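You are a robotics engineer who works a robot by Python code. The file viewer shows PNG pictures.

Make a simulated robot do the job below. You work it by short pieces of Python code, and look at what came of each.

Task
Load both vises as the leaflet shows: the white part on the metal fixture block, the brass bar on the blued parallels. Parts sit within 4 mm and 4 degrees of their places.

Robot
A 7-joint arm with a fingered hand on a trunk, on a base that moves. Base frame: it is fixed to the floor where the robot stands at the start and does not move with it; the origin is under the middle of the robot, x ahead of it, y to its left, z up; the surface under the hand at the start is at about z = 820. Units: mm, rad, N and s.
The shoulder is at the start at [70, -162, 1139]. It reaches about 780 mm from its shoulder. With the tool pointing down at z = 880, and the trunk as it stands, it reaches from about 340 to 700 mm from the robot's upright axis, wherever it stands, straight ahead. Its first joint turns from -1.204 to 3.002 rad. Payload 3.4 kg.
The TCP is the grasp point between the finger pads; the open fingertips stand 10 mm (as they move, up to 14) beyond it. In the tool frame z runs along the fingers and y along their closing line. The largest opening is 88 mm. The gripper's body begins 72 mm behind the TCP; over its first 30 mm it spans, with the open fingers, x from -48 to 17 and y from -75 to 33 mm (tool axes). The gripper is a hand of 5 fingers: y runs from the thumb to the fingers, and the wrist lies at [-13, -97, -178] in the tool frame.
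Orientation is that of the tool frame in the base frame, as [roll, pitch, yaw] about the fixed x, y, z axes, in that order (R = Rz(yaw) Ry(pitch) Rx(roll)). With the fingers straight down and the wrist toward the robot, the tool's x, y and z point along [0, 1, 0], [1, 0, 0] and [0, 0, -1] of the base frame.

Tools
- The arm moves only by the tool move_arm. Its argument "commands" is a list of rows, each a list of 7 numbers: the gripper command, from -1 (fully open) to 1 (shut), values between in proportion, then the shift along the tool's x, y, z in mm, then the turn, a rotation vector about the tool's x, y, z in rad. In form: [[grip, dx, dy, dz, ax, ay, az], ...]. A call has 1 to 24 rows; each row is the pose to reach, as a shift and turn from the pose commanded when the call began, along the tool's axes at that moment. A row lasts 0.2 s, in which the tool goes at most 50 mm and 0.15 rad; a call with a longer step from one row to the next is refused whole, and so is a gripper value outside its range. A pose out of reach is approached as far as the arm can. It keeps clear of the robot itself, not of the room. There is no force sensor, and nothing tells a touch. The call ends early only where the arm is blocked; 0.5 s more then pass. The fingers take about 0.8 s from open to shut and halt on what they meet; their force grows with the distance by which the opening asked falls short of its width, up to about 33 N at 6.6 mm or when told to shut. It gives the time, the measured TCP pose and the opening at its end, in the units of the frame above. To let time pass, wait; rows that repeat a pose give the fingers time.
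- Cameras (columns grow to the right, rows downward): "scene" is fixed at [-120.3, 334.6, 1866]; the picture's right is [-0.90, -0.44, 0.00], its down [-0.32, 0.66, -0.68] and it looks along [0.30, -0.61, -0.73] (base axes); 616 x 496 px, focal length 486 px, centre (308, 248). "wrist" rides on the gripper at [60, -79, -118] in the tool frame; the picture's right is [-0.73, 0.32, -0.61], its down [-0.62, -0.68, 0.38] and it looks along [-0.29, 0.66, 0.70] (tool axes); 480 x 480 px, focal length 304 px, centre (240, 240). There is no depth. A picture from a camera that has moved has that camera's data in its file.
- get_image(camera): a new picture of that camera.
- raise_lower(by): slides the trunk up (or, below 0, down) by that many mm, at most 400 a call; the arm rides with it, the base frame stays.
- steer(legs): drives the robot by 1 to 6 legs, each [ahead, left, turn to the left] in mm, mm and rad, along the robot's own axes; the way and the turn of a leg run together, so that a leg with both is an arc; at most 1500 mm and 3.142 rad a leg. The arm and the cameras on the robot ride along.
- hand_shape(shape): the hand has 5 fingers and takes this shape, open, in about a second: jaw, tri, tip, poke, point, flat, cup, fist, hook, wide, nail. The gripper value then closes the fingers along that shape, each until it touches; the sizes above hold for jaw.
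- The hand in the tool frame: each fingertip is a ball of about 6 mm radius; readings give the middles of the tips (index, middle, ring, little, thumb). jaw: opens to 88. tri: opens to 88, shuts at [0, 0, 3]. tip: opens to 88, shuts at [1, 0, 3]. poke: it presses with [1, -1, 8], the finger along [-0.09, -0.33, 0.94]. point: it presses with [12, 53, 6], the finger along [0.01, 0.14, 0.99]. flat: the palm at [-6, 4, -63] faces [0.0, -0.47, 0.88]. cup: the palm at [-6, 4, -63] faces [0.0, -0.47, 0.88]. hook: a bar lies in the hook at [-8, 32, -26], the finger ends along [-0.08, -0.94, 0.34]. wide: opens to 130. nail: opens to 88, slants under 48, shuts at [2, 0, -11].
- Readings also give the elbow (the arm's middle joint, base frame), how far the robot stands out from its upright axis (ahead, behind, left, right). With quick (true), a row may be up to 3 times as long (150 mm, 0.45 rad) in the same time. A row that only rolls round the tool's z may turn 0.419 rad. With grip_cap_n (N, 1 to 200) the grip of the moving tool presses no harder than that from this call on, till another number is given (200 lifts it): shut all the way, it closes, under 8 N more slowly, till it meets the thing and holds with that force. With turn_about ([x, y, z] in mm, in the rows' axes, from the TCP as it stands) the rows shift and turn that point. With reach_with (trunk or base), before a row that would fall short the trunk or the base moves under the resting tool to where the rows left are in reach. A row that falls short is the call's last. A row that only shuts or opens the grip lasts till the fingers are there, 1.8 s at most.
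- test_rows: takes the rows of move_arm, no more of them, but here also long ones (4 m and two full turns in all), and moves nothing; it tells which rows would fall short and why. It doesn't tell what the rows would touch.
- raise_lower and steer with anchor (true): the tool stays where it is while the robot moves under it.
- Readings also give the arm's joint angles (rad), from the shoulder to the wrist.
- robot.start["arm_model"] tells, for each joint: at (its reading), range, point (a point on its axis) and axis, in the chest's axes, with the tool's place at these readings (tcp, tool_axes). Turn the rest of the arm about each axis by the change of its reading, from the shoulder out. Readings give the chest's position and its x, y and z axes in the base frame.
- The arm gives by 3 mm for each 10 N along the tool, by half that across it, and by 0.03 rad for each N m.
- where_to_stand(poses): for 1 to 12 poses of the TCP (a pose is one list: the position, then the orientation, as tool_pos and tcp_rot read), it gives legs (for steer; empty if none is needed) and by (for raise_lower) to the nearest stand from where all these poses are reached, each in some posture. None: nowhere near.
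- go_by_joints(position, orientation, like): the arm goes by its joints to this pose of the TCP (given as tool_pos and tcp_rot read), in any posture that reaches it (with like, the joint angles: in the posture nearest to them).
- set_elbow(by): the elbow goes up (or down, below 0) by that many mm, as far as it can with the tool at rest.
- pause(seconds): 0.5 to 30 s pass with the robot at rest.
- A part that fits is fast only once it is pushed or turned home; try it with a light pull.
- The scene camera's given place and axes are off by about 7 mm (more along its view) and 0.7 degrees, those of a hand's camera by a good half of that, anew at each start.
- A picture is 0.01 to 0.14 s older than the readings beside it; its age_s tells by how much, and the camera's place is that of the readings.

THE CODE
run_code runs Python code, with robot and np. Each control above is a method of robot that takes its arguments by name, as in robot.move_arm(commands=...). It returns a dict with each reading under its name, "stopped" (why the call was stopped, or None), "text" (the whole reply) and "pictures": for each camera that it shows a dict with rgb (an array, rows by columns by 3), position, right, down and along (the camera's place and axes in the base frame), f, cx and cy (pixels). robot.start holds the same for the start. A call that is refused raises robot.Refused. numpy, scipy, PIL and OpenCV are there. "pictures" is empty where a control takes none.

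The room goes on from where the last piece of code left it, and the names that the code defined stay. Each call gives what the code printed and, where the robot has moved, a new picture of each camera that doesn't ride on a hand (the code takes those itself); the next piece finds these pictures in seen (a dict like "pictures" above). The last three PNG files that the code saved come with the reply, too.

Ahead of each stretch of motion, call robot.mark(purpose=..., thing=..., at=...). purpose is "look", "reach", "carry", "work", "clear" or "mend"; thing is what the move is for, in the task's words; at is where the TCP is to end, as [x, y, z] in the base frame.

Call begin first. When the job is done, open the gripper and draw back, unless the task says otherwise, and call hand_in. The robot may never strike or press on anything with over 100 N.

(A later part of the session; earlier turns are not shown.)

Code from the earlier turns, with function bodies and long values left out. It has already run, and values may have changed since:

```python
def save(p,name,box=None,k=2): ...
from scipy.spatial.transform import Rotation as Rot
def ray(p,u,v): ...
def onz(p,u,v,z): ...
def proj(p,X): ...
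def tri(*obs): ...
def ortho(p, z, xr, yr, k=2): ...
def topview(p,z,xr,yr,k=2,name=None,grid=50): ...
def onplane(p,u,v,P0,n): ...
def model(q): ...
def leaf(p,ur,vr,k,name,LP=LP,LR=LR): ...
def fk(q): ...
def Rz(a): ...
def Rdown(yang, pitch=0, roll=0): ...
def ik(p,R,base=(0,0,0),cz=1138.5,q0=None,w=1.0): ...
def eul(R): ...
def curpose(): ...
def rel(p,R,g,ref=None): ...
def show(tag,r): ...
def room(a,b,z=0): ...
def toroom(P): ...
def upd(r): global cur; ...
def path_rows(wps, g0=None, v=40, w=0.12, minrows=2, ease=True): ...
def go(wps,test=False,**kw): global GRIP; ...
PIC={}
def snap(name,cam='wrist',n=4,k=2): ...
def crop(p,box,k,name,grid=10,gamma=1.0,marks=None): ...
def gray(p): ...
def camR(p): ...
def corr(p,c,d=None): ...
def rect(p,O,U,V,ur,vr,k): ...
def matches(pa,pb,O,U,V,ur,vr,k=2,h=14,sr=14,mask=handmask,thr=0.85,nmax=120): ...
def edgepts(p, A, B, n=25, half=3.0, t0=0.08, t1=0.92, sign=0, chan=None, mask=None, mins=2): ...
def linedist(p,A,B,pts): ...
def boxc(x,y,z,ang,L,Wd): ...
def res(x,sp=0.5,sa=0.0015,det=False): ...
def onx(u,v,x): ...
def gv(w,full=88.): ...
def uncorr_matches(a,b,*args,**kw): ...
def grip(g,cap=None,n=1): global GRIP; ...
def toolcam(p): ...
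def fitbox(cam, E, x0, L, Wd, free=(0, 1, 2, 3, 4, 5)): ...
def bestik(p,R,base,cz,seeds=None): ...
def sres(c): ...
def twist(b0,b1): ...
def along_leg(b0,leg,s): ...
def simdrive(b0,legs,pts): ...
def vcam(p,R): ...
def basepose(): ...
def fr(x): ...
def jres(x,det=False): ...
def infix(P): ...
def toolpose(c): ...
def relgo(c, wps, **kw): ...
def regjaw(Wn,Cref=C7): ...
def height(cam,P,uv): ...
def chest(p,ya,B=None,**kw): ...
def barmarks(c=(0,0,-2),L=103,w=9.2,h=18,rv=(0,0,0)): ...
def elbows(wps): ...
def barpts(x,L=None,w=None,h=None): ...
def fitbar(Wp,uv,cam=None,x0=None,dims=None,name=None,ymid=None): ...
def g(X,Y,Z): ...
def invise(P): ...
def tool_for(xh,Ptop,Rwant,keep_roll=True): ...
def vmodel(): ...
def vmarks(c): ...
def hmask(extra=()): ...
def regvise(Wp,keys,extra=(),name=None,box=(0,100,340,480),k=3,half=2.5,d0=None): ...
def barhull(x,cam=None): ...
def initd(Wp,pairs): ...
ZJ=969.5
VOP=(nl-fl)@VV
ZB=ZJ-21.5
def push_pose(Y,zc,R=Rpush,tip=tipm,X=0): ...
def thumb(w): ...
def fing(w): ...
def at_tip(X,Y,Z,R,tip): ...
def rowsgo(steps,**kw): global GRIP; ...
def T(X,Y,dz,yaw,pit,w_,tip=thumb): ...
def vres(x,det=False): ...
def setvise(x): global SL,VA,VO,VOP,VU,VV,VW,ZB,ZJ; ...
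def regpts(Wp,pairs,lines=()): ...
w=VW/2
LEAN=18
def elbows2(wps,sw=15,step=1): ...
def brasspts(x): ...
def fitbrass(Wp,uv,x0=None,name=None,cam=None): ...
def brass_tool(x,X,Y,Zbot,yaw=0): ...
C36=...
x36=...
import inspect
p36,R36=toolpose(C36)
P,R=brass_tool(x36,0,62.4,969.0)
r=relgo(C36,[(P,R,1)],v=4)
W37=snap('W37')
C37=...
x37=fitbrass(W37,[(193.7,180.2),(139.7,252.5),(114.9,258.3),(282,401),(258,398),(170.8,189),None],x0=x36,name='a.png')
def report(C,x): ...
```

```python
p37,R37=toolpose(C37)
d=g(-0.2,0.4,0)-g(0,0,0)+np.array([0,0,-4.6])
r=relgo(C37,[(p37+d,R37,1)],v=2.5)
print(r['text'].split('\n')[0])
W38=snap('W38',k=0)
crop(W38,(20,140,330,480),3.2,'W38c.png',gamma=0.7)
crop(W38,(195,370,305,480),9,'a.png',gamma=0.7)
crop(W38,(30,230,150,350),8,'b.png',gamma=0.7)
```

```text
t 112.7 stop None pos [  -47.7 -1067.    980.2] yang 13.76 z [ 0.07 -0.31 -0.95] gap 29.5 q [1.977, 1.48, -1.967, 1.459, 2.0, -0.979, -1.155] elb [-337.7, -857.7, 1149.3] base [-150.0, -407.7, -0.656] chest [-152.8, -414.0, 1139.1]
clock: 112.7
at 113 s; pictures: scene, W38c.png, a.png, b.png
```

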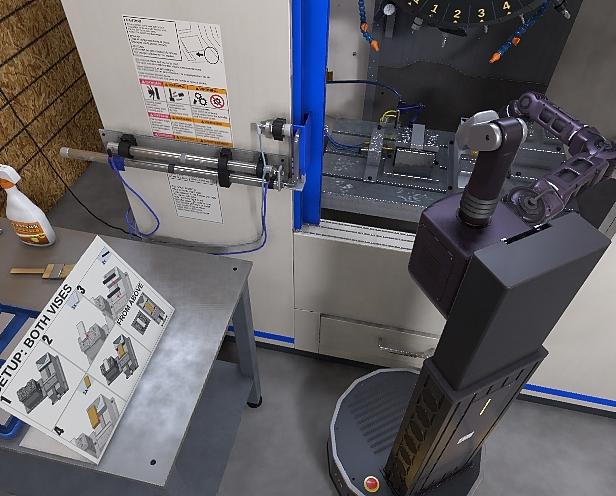

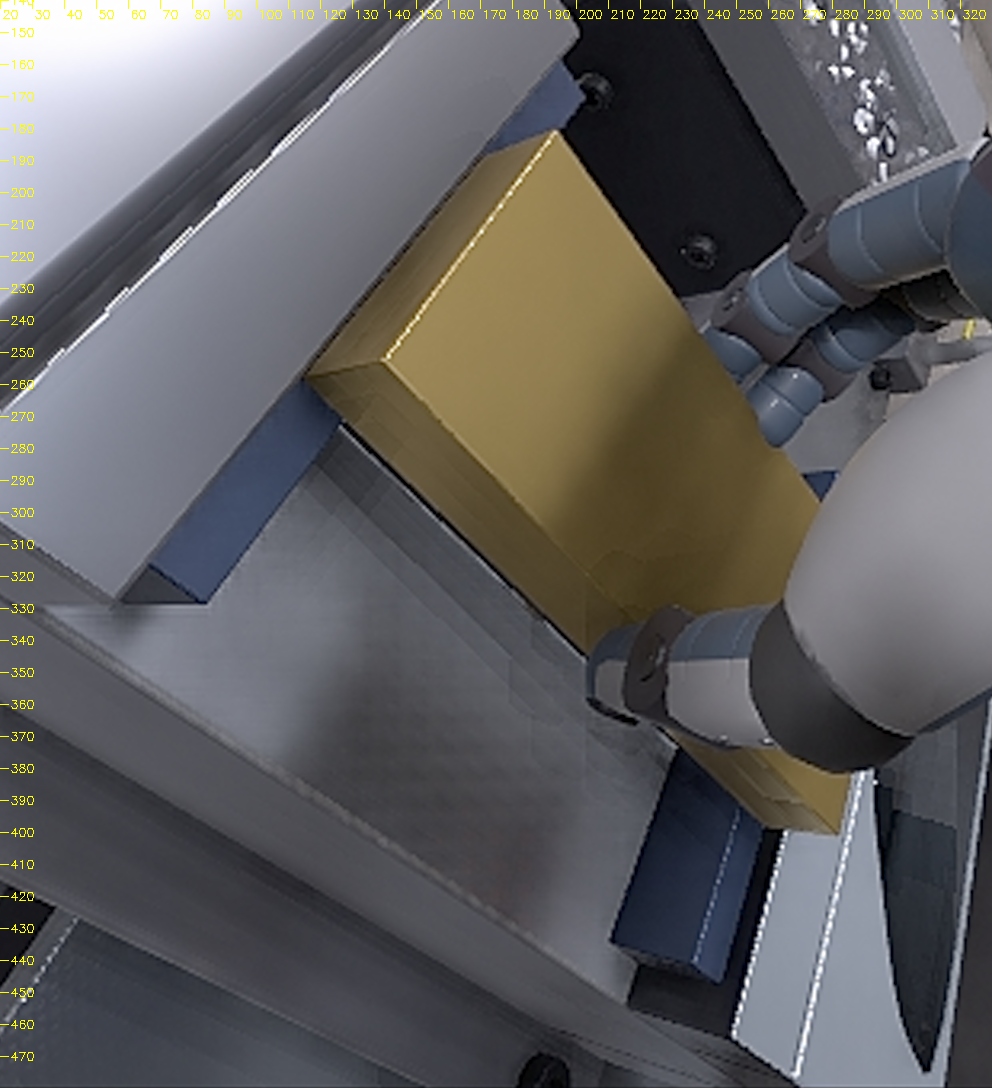

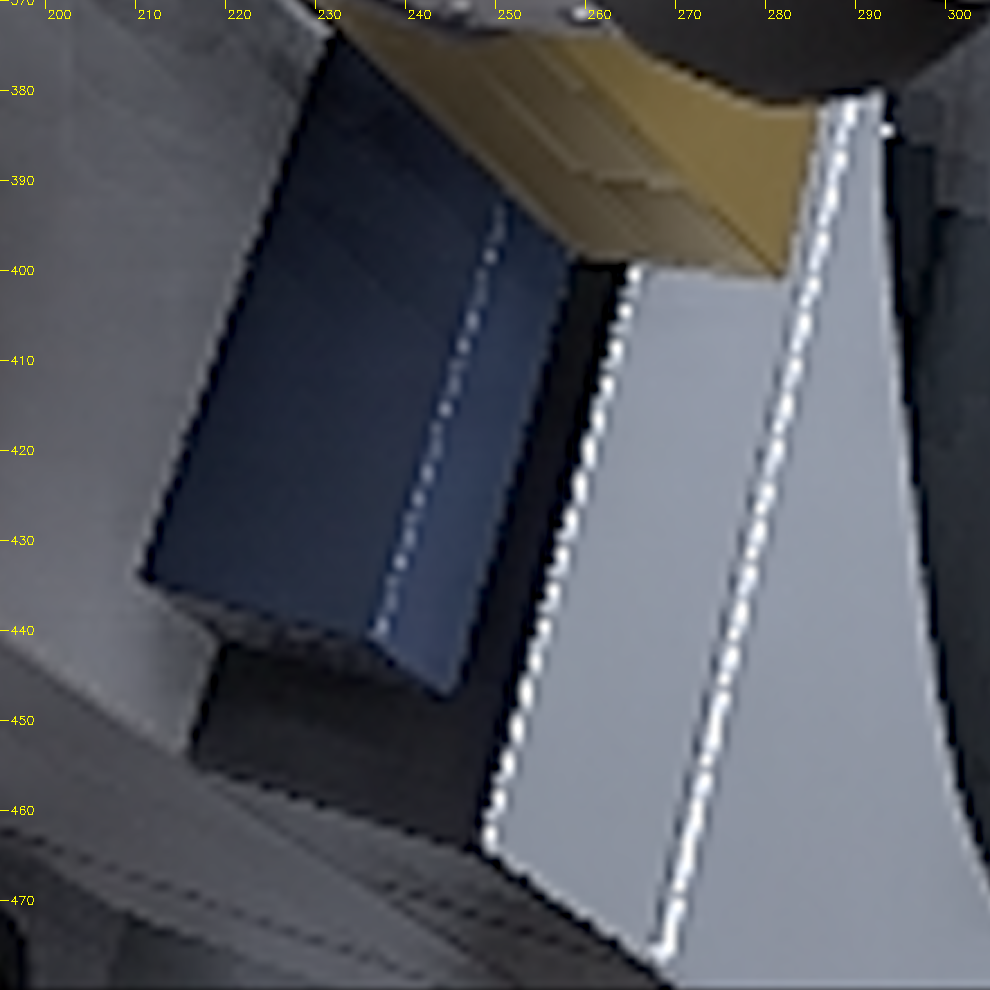

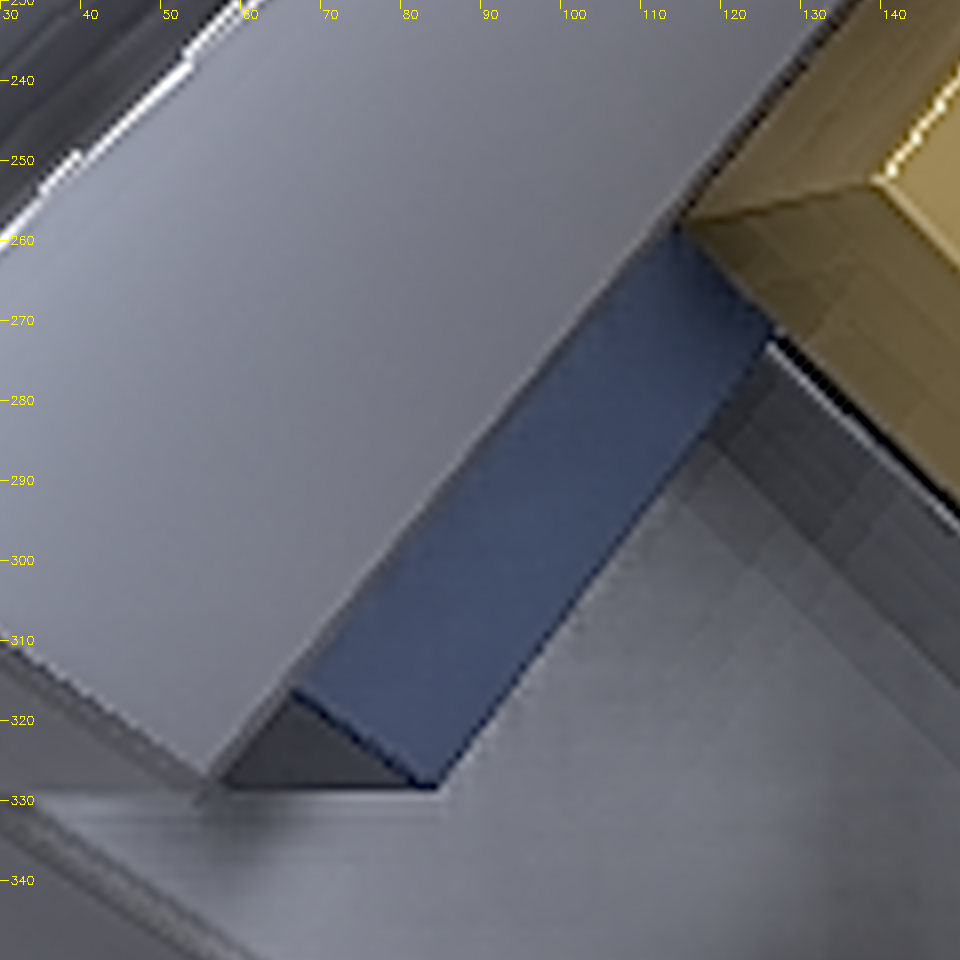

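```python
C38=regpts(W38,[(g(-w,VOP,ZJ),(56,326.8)),(g(w,VOP,ZJ),(201.5,150.5)),(g(-w,0,ZJ),(249,464.3)),(g(-w,0,ZB),(215.8,454.5))])
report(C38,x37)
p0,R0=curpose()
robot.mark(purpose='clear',thing='brass bar',at=[float(v) for v in p0+[0,0,40]])
up=R0.T@np.array([0,0,1.])
rows=[[gv(o),*(up*h),0,0,0] for o,h in [(24,0),(36,0),(44,0),(51,0),(58,0),(65,0),(70,1),(72,6),(74,16),(76,28),(78,38),(78,42)]]
rows=[[float(v) for v in r_] for r_ in rows]
r=robot.move_arm(commands=rows);GRIP=rows[-1][0];upd(r)
print(r['text'].split('\n')[0])
W39=snap('W39')
```

```text
reg [ 0.04 -0.09  0.2 ] [ 1.05  0.53 -1.12] res [-0.1  0.1  0.   0.  -0.1  0.1  0.2 -0.4]
TCP [  1.47  64.17 980.57]
A_top [ 23.92 122.79 981.95]
D_top [-23.58 122.63 982.23]
D_bot [-23.66 122.66 967.23]
far_top [-23.16   0.73 981.98]
far_bot [-23.25   0.76 966.98]
A_bot [ 23.84 122.83 966.95]
farA_top [ 24.34   0.9  981.7 ]
centre [  0.38  61.76 981.96]
t 117.0 stop None pos [  -50.3 -1068.5  1021.5] yang 13.87 z [ 0.07 -0.32 -0.95] gap 77.9 q [2.032, 1.464, -1.894, 1.431, 1.972, -1.103, -1.112] elb [-332.5, -857.1, 1156.6] base [-150.0, -407.7, -0.656] chest [-150.8, -412.9, 1137.9]
clock: 117.0
at 117 s; pictures: scene, W39.png
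```

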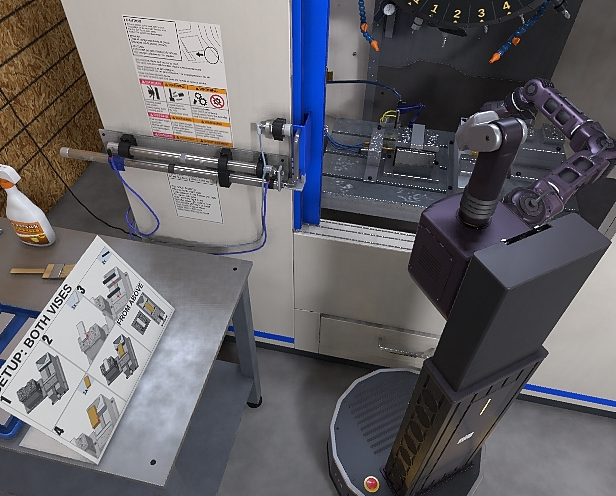

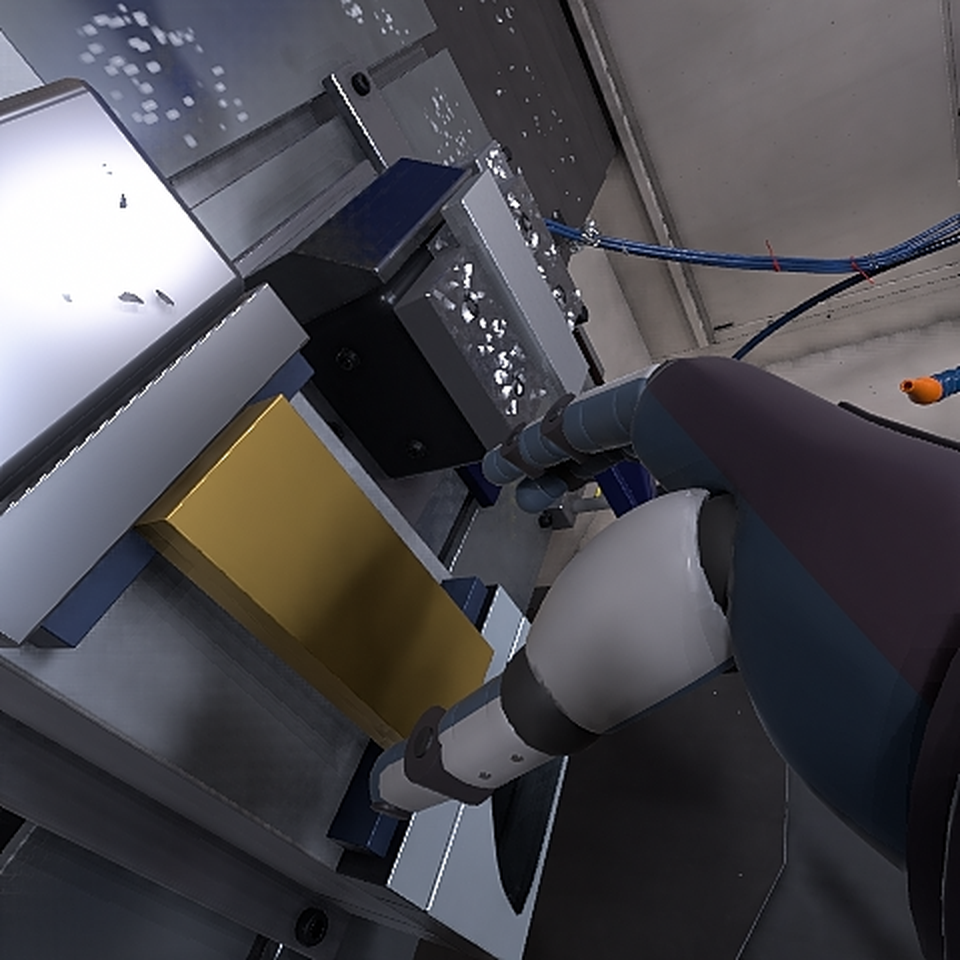

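```python
crop(W39,(0,220,110,340),9,'a.png',gamma=0.7)
crop(W39,(100,150,190,240),10,'b.png',gamma=0.7)
crop(W39,(150,275,280,455),6,'c.png',gamma=0.7)
```

```text
at 117 s; pictures: a.png, b.png, c.png
```

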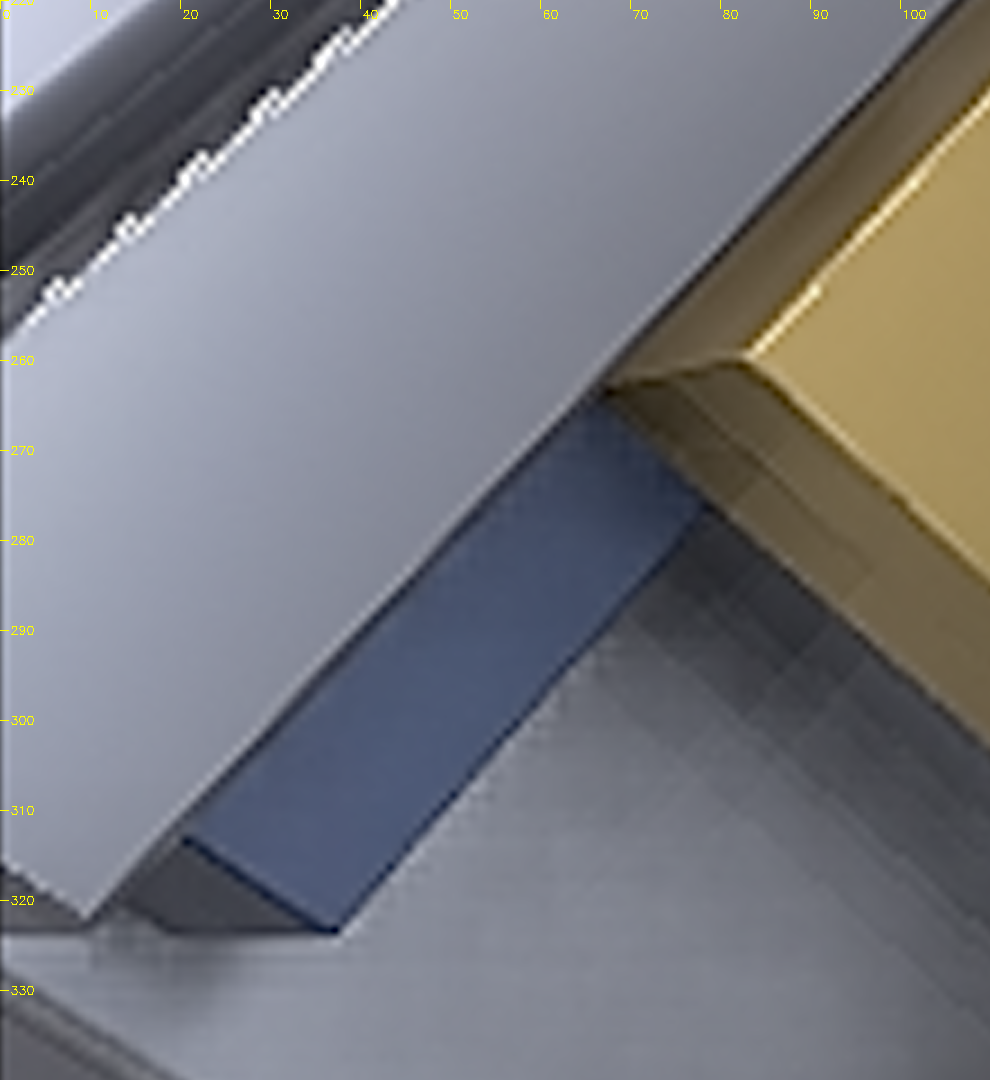

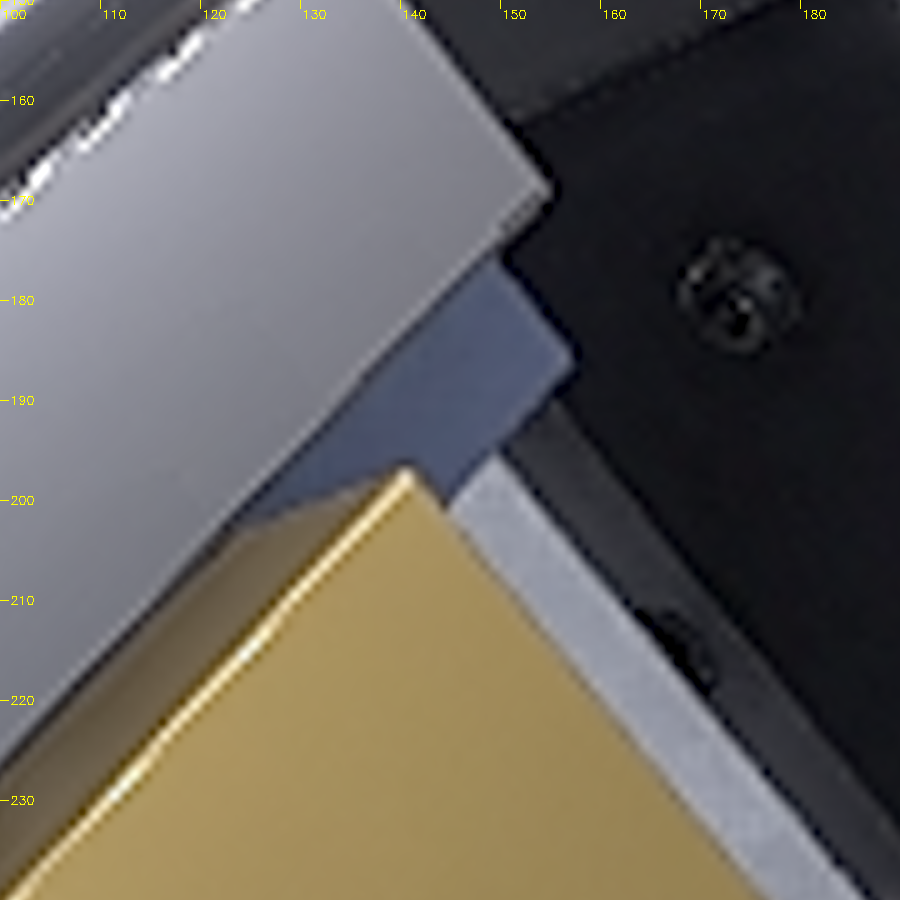

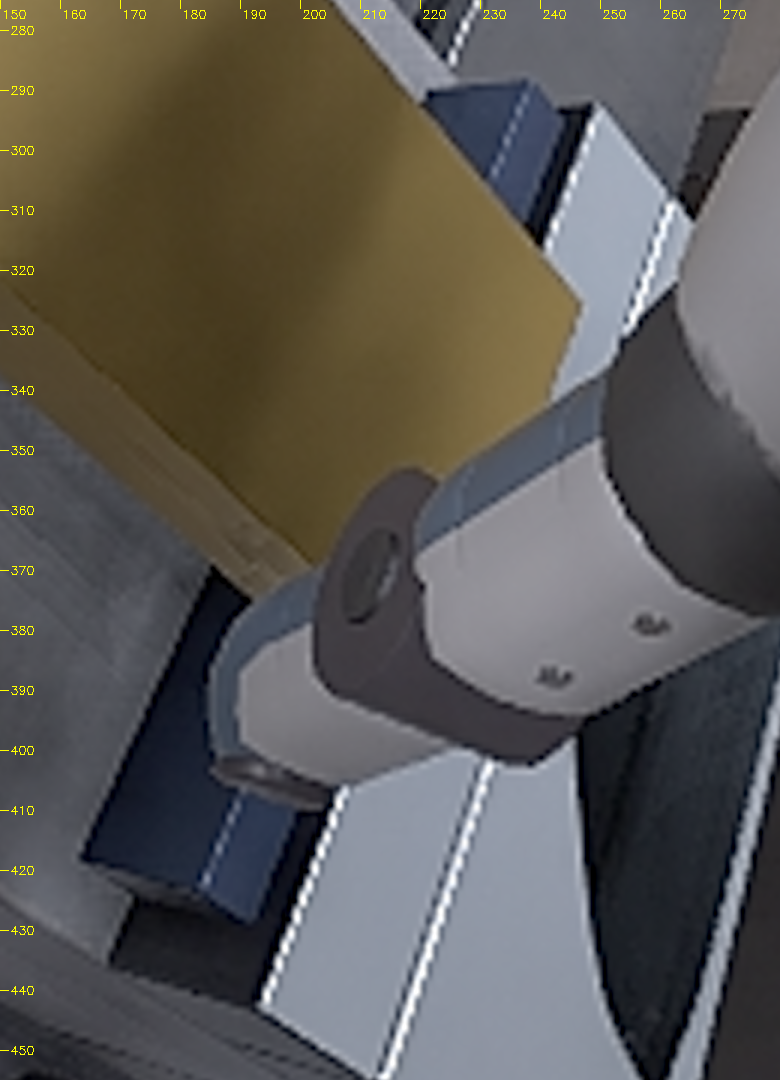

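```python
C39=regpts(W39,[(g(-w,VOP,ZJ),(9.8,322.4)),(g(w,VOP,ZJ),(155.3,168.8)),(g(-w,0,ZJ),(193.3,443)),(g(-w,0,ZB),(168,436.2)),(g(w,0,ZJ),(249,292))])
for n,uv,z in [('A_top',(140.8,196.5),981.8),('D_top',(82.8,259.8),981.8),('farA_top',(247,325.5),981.8),('D_bot',(67.2,263),966.8),
               ('nearpar R in',(38,323.7),966.8),('nearpar L in',(157.5,186),966.8),('nearpar R out',(20,313),966.8),
               ('farpar R in',(183.5,424),966.8),('farpar R out',(192,428.8),966.8),('farpar L in',(238,288.3),966.8),('farpar L out',(243.8,294.5),966.8)]:
    print(n,invise(onz(C39,uv,z)))
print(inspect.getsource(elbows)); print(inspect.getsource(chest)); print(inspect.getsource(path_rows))
print(toroom(curpose()[0]))
crop(snap('S40',cam='scene',k=0),(0,225,180,470),4.5,'a.png')
```

```text
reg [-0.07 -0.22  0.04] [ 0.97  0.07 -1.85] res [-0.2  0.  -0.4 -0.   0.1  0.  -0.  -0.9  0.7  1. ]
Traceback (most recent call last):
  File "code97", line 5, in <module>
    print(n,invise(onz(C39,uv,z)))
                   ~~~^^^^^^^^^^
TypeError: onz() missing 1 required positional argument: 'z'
at 117 s; pictures: none, as the robot has not moved
```

```python
for n,uv,z in [('A_top',(140.8,196.5),981.8),('D_top',(82.8,259.8),981.8),('farA_top',(247,325.5),981.8),('D_bot',(67.2,263),966.8),
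               ('nearpar R in',(38,323.7),966.8),('nearpar L in',(157.5,186),966.8),('nearpar R out',(20,313),966.8),
               ('farpar R in',(183.5,424),966.8),('farpar R out',(192,428.8),966.8),('farpar L in',(238,288.3),966.8),('farpar L out',(243.8,294.5),966.8)]:
    print(n,invise(onz(C39,*uv,z)))
print(toroom(curpose()[0]))
crop(snap('S40',cam='scene',k=0),(0,225,180,470),4.5,'a.png')
print(list(PIC.keys()))
```

```text
A_top [ 24.32 123.1  981.8 ]
D_top [-22.92 123.39 981.8 ]
farA_top [ 22.99   2.41 981.8 ]
D_bot [-22.35 123.26 966.8 ]
nearpar R in [-49.61 114.88 966.8 ]
nearpar L in [ 52.21 115.17 966.8 ]
nearpar R out [-50.12 123.3  966.8 ]
farpar R in [-49.5    9.64 966.8 ]
farpar R out [-49.02   1.08 966.8 ]
farpar L in [ 52.41  10.74 966.8 ]
farpar L out [ 53.24   1.51 966.8 ]
[ -309.98 -1023.78  1021.5 ]
['w0', 'w1', 'w2', 'w3', 'w4', 's1', 'w5', 'w6', 's6', 'w7', 'w8', 'w9', 'w10', 'w11', 'w12', 's12', 'w13', 'w14', 'w15', 'w16', 'w17', 'w18', 'w19', 'w20', 'w21', 's21', 'w22', 'w23', 'w24', 'w25', 'w26', 'w27', 'w28', 's28', 's29', 'w30', 'w31', 'w32', 'w33', 'w34', 'w35', 'w36', 'W37', 'W38', 'W39', 'S40']
at 117 s; pictures: a.png
```

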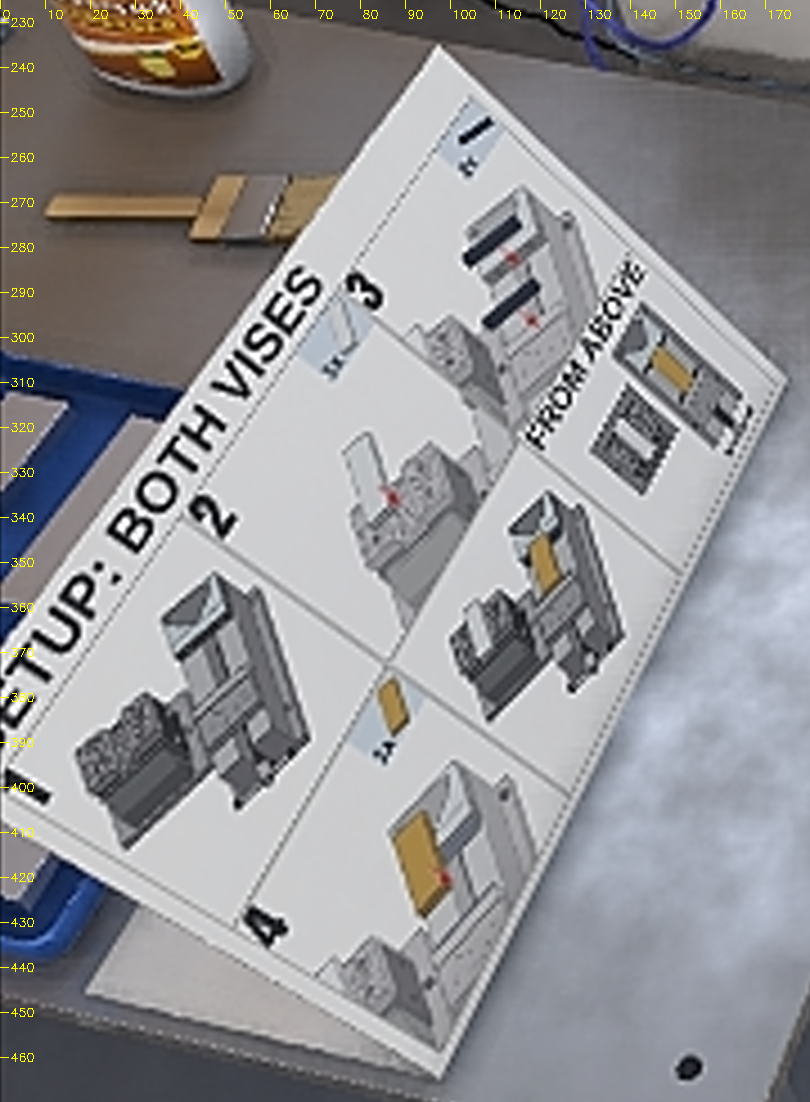

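```python
pe,Re=chest([388,0,1050],88,roll=-LEAN)
out=[(room(-140,-890,1050),Rdown(26,roll=-LEAN),-1),(pe,Re,-1)]
print(toroom(pe))
elbows(out)
go(out,test=True,w=0.14)
```

```text
[  -6.25 -667.65 1050.  ]
[-263. -987. 1029.] m 0.30 e 0.0 elb [-531. -753. 1150.] wr [-362. -947. 1202.]
[-201. -938. 1040.] m 0.32 e 0.0 elb [-516. -765. 1154.] wr [-303. -907. 1213.]
[-140. -889. 1050.] m 0.35 e 0.0 elb [-486. -784. 1166.] wr [-243. -867. 1223.]
[ -99. -821. 1050.] m 0.39 e 0.0 elb [-462. -795. 1176.] wr [-204. -813. 1223.]
[ -58. -753. 1050.] m 0.28 e 0.0 elb [-419. -809. 1192.] wr [-163. -758. 1223.]
[ -17. -685. 1050.] m 0.23 e 0.0 elb [-357. -817. 1212.] wr [-121. -704. 1223.]
13 every row is in reach
fingertips at the last pose, as now bent (base frame): [[185.0, -611.0, 1045.0], [195.0, -620.0, 1049.0], [161.0, -657.0, 1101.0], [165.0, -663.0, 1109.0], [132.0, -685.0, 1048.0]]
at 117 s; pictures: scene
```

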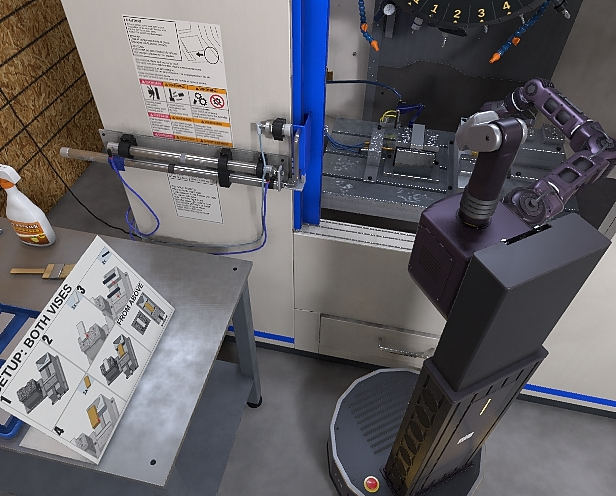

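```python
robot.mark(purpose='clear',thing='both vises',at=[float(v) for v in pe])
r=go(out,w=0.14)
print(r['text'].split('\n')[0])
W41=snap('W41')
S41=snap('S41',cam='scene',k=0)
crop(S41,(400,60,616,260),4.8,'a.png',gamma=0.7)
```

```text
t 120.0 stop None pos [ 160.  -648.7 1050.3] yang 50.10 z [ 0.24 -0.2  -0.95] gap 83.5 q [2.136, 0.728, -1.887, 2.278, 1.627, -0.709, -0.023] elb [-135.6, -855.4, 1265.7] base [-150.0, -407.7, -0.656] chest [-150.7, -411.4, 1140.5]
clock: 120.0
at 120 s; pictures: scene, W41.png, a.png
```

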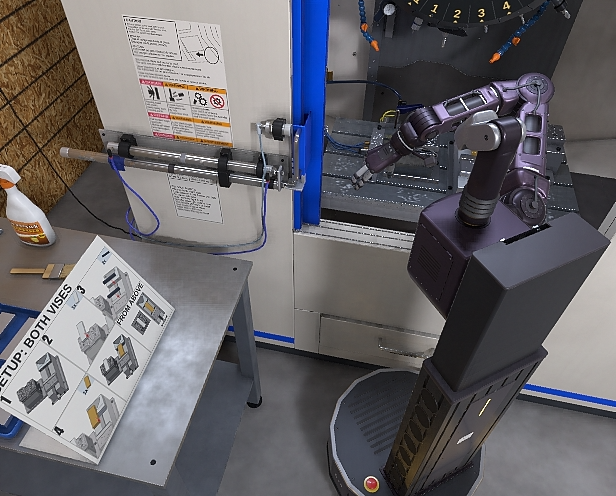

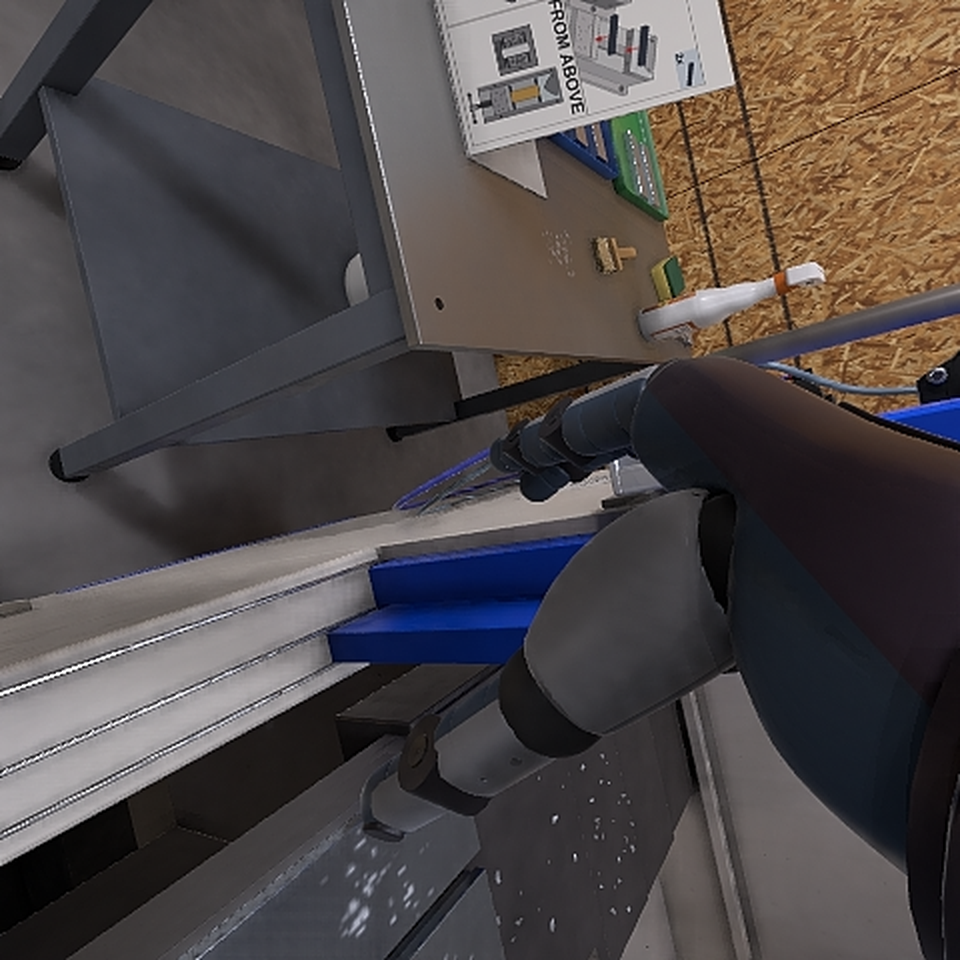

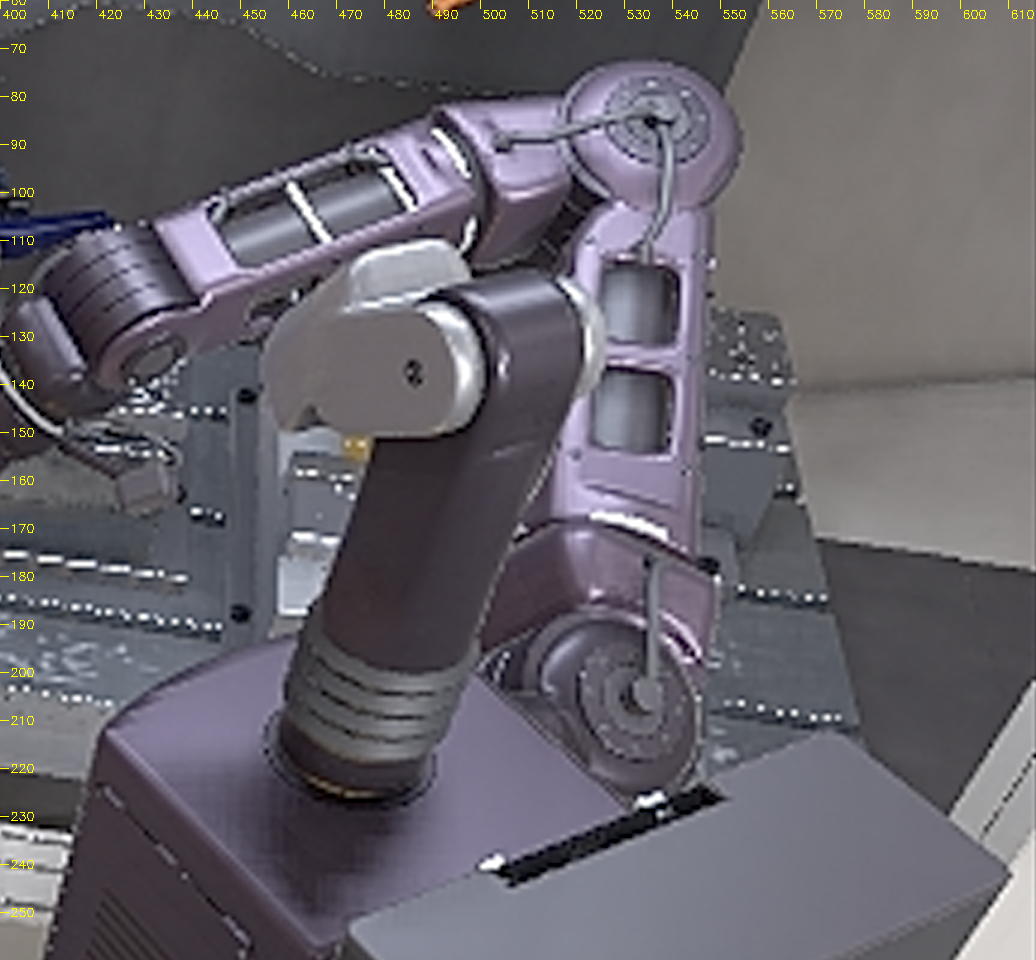

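```python
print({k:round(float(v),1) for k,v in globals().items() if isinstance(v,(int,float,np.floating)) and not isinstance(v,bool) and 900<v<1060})
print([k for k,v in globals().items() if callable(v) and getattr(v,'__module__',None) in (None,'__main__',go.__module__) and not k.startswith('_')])
crop(W39,(170,60,320,240),6,'a.png',gamma=0.7)
crop(S41,(385,120,500,200),9,'b.png',gamma=0.7)
crop(PIC['S40'],(385,120,500,200),9,'c.png',gamma=0.7)
```

```text
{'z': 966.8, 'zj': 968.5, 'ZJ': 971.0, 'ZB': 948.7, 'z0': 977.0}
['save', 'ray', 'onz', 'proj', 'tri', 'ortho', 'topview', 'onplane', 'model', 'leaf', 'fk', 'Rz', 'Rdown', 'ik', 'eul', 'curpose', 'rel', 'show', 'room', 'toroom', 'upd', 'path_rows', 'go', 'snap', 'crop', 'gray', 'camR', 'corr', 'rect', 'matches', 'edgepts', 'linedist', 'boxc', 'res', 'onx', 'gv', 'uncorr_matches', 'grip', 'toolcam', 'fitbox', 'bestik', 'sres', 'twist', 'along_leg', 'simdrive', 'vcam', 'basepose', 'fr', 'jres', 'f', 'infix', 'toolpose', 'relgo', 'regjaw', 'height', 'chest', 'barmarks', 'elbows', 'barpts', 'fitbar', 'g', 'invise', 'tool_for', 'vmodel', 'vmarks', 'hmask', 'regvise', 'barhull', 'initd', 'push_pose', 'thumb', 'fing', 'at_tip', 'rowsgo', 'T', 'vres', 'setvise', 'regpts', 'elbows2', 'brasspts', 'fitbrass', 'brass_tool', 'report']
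at 120 s; pictures: a.png, b.png, c.png
```

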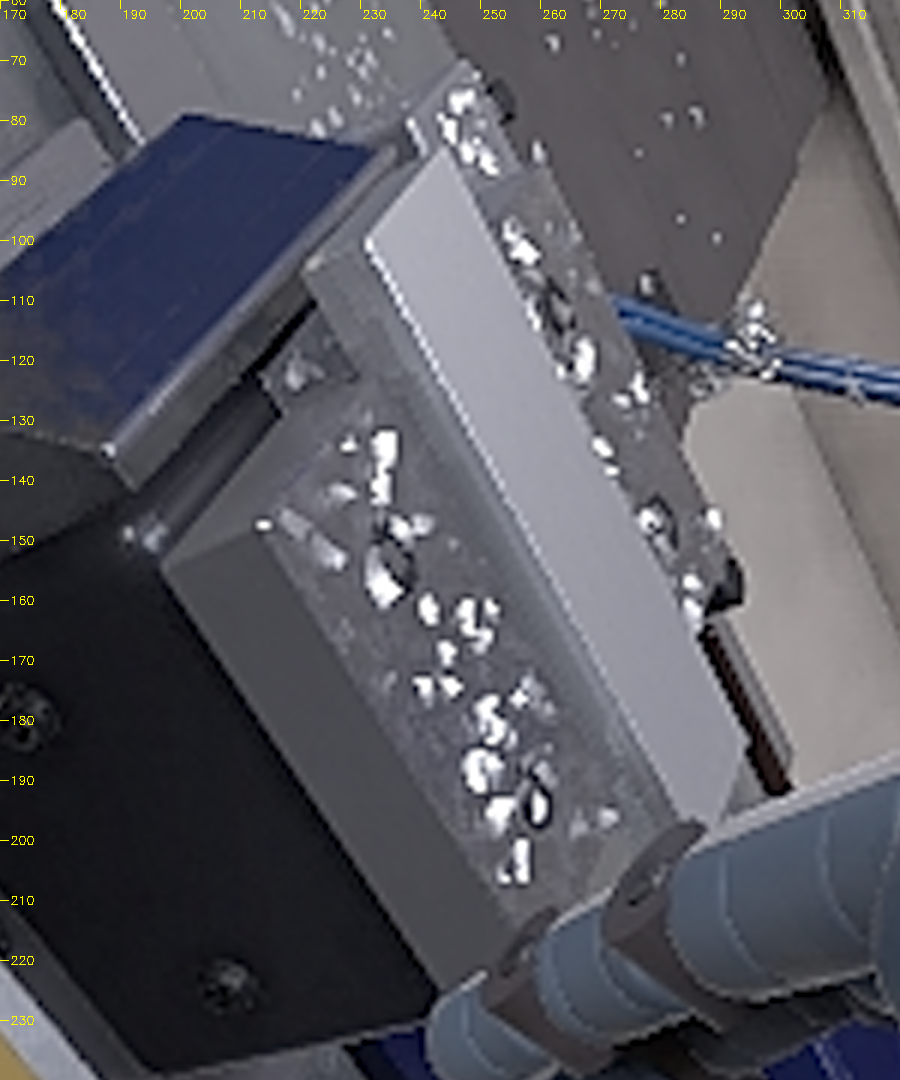

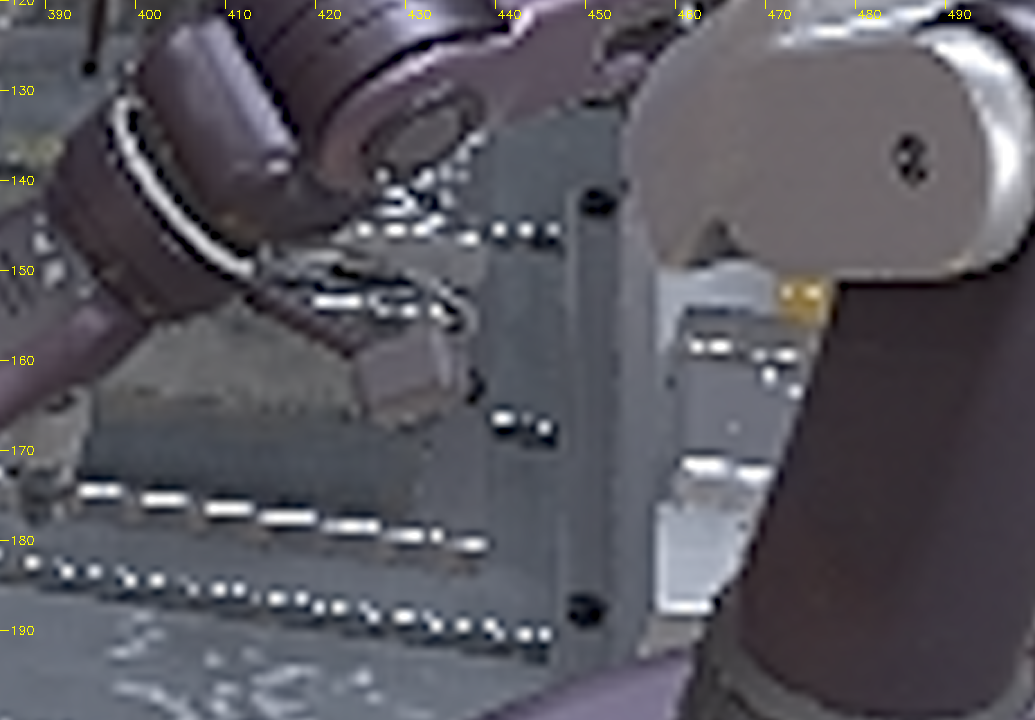

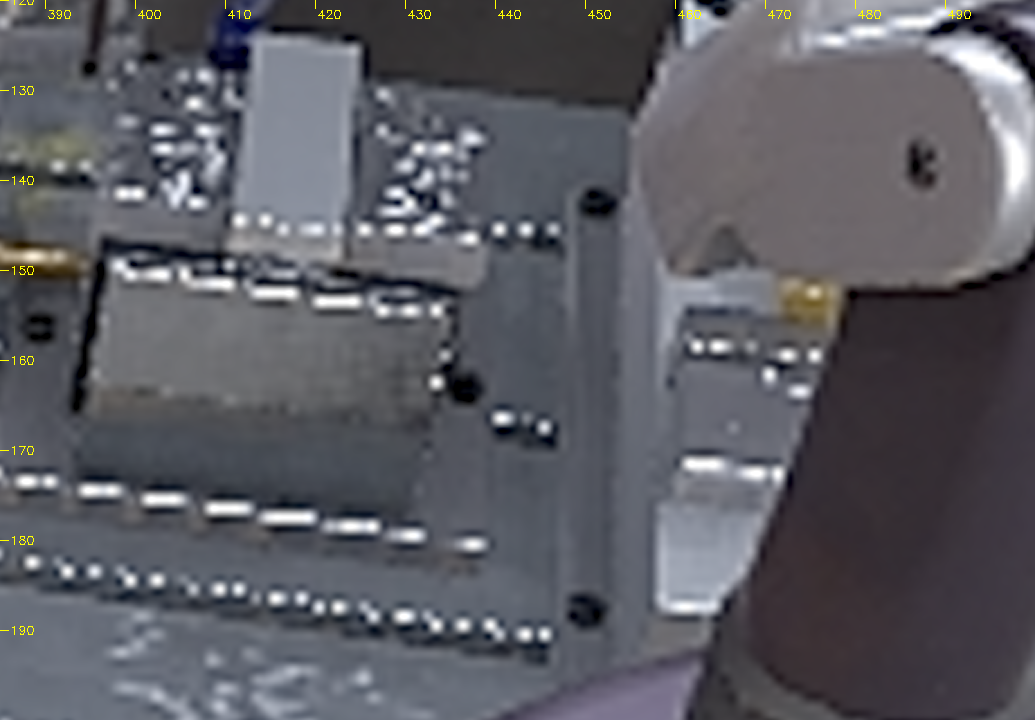

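Request:
hand_in()

```text
Handed in.
```

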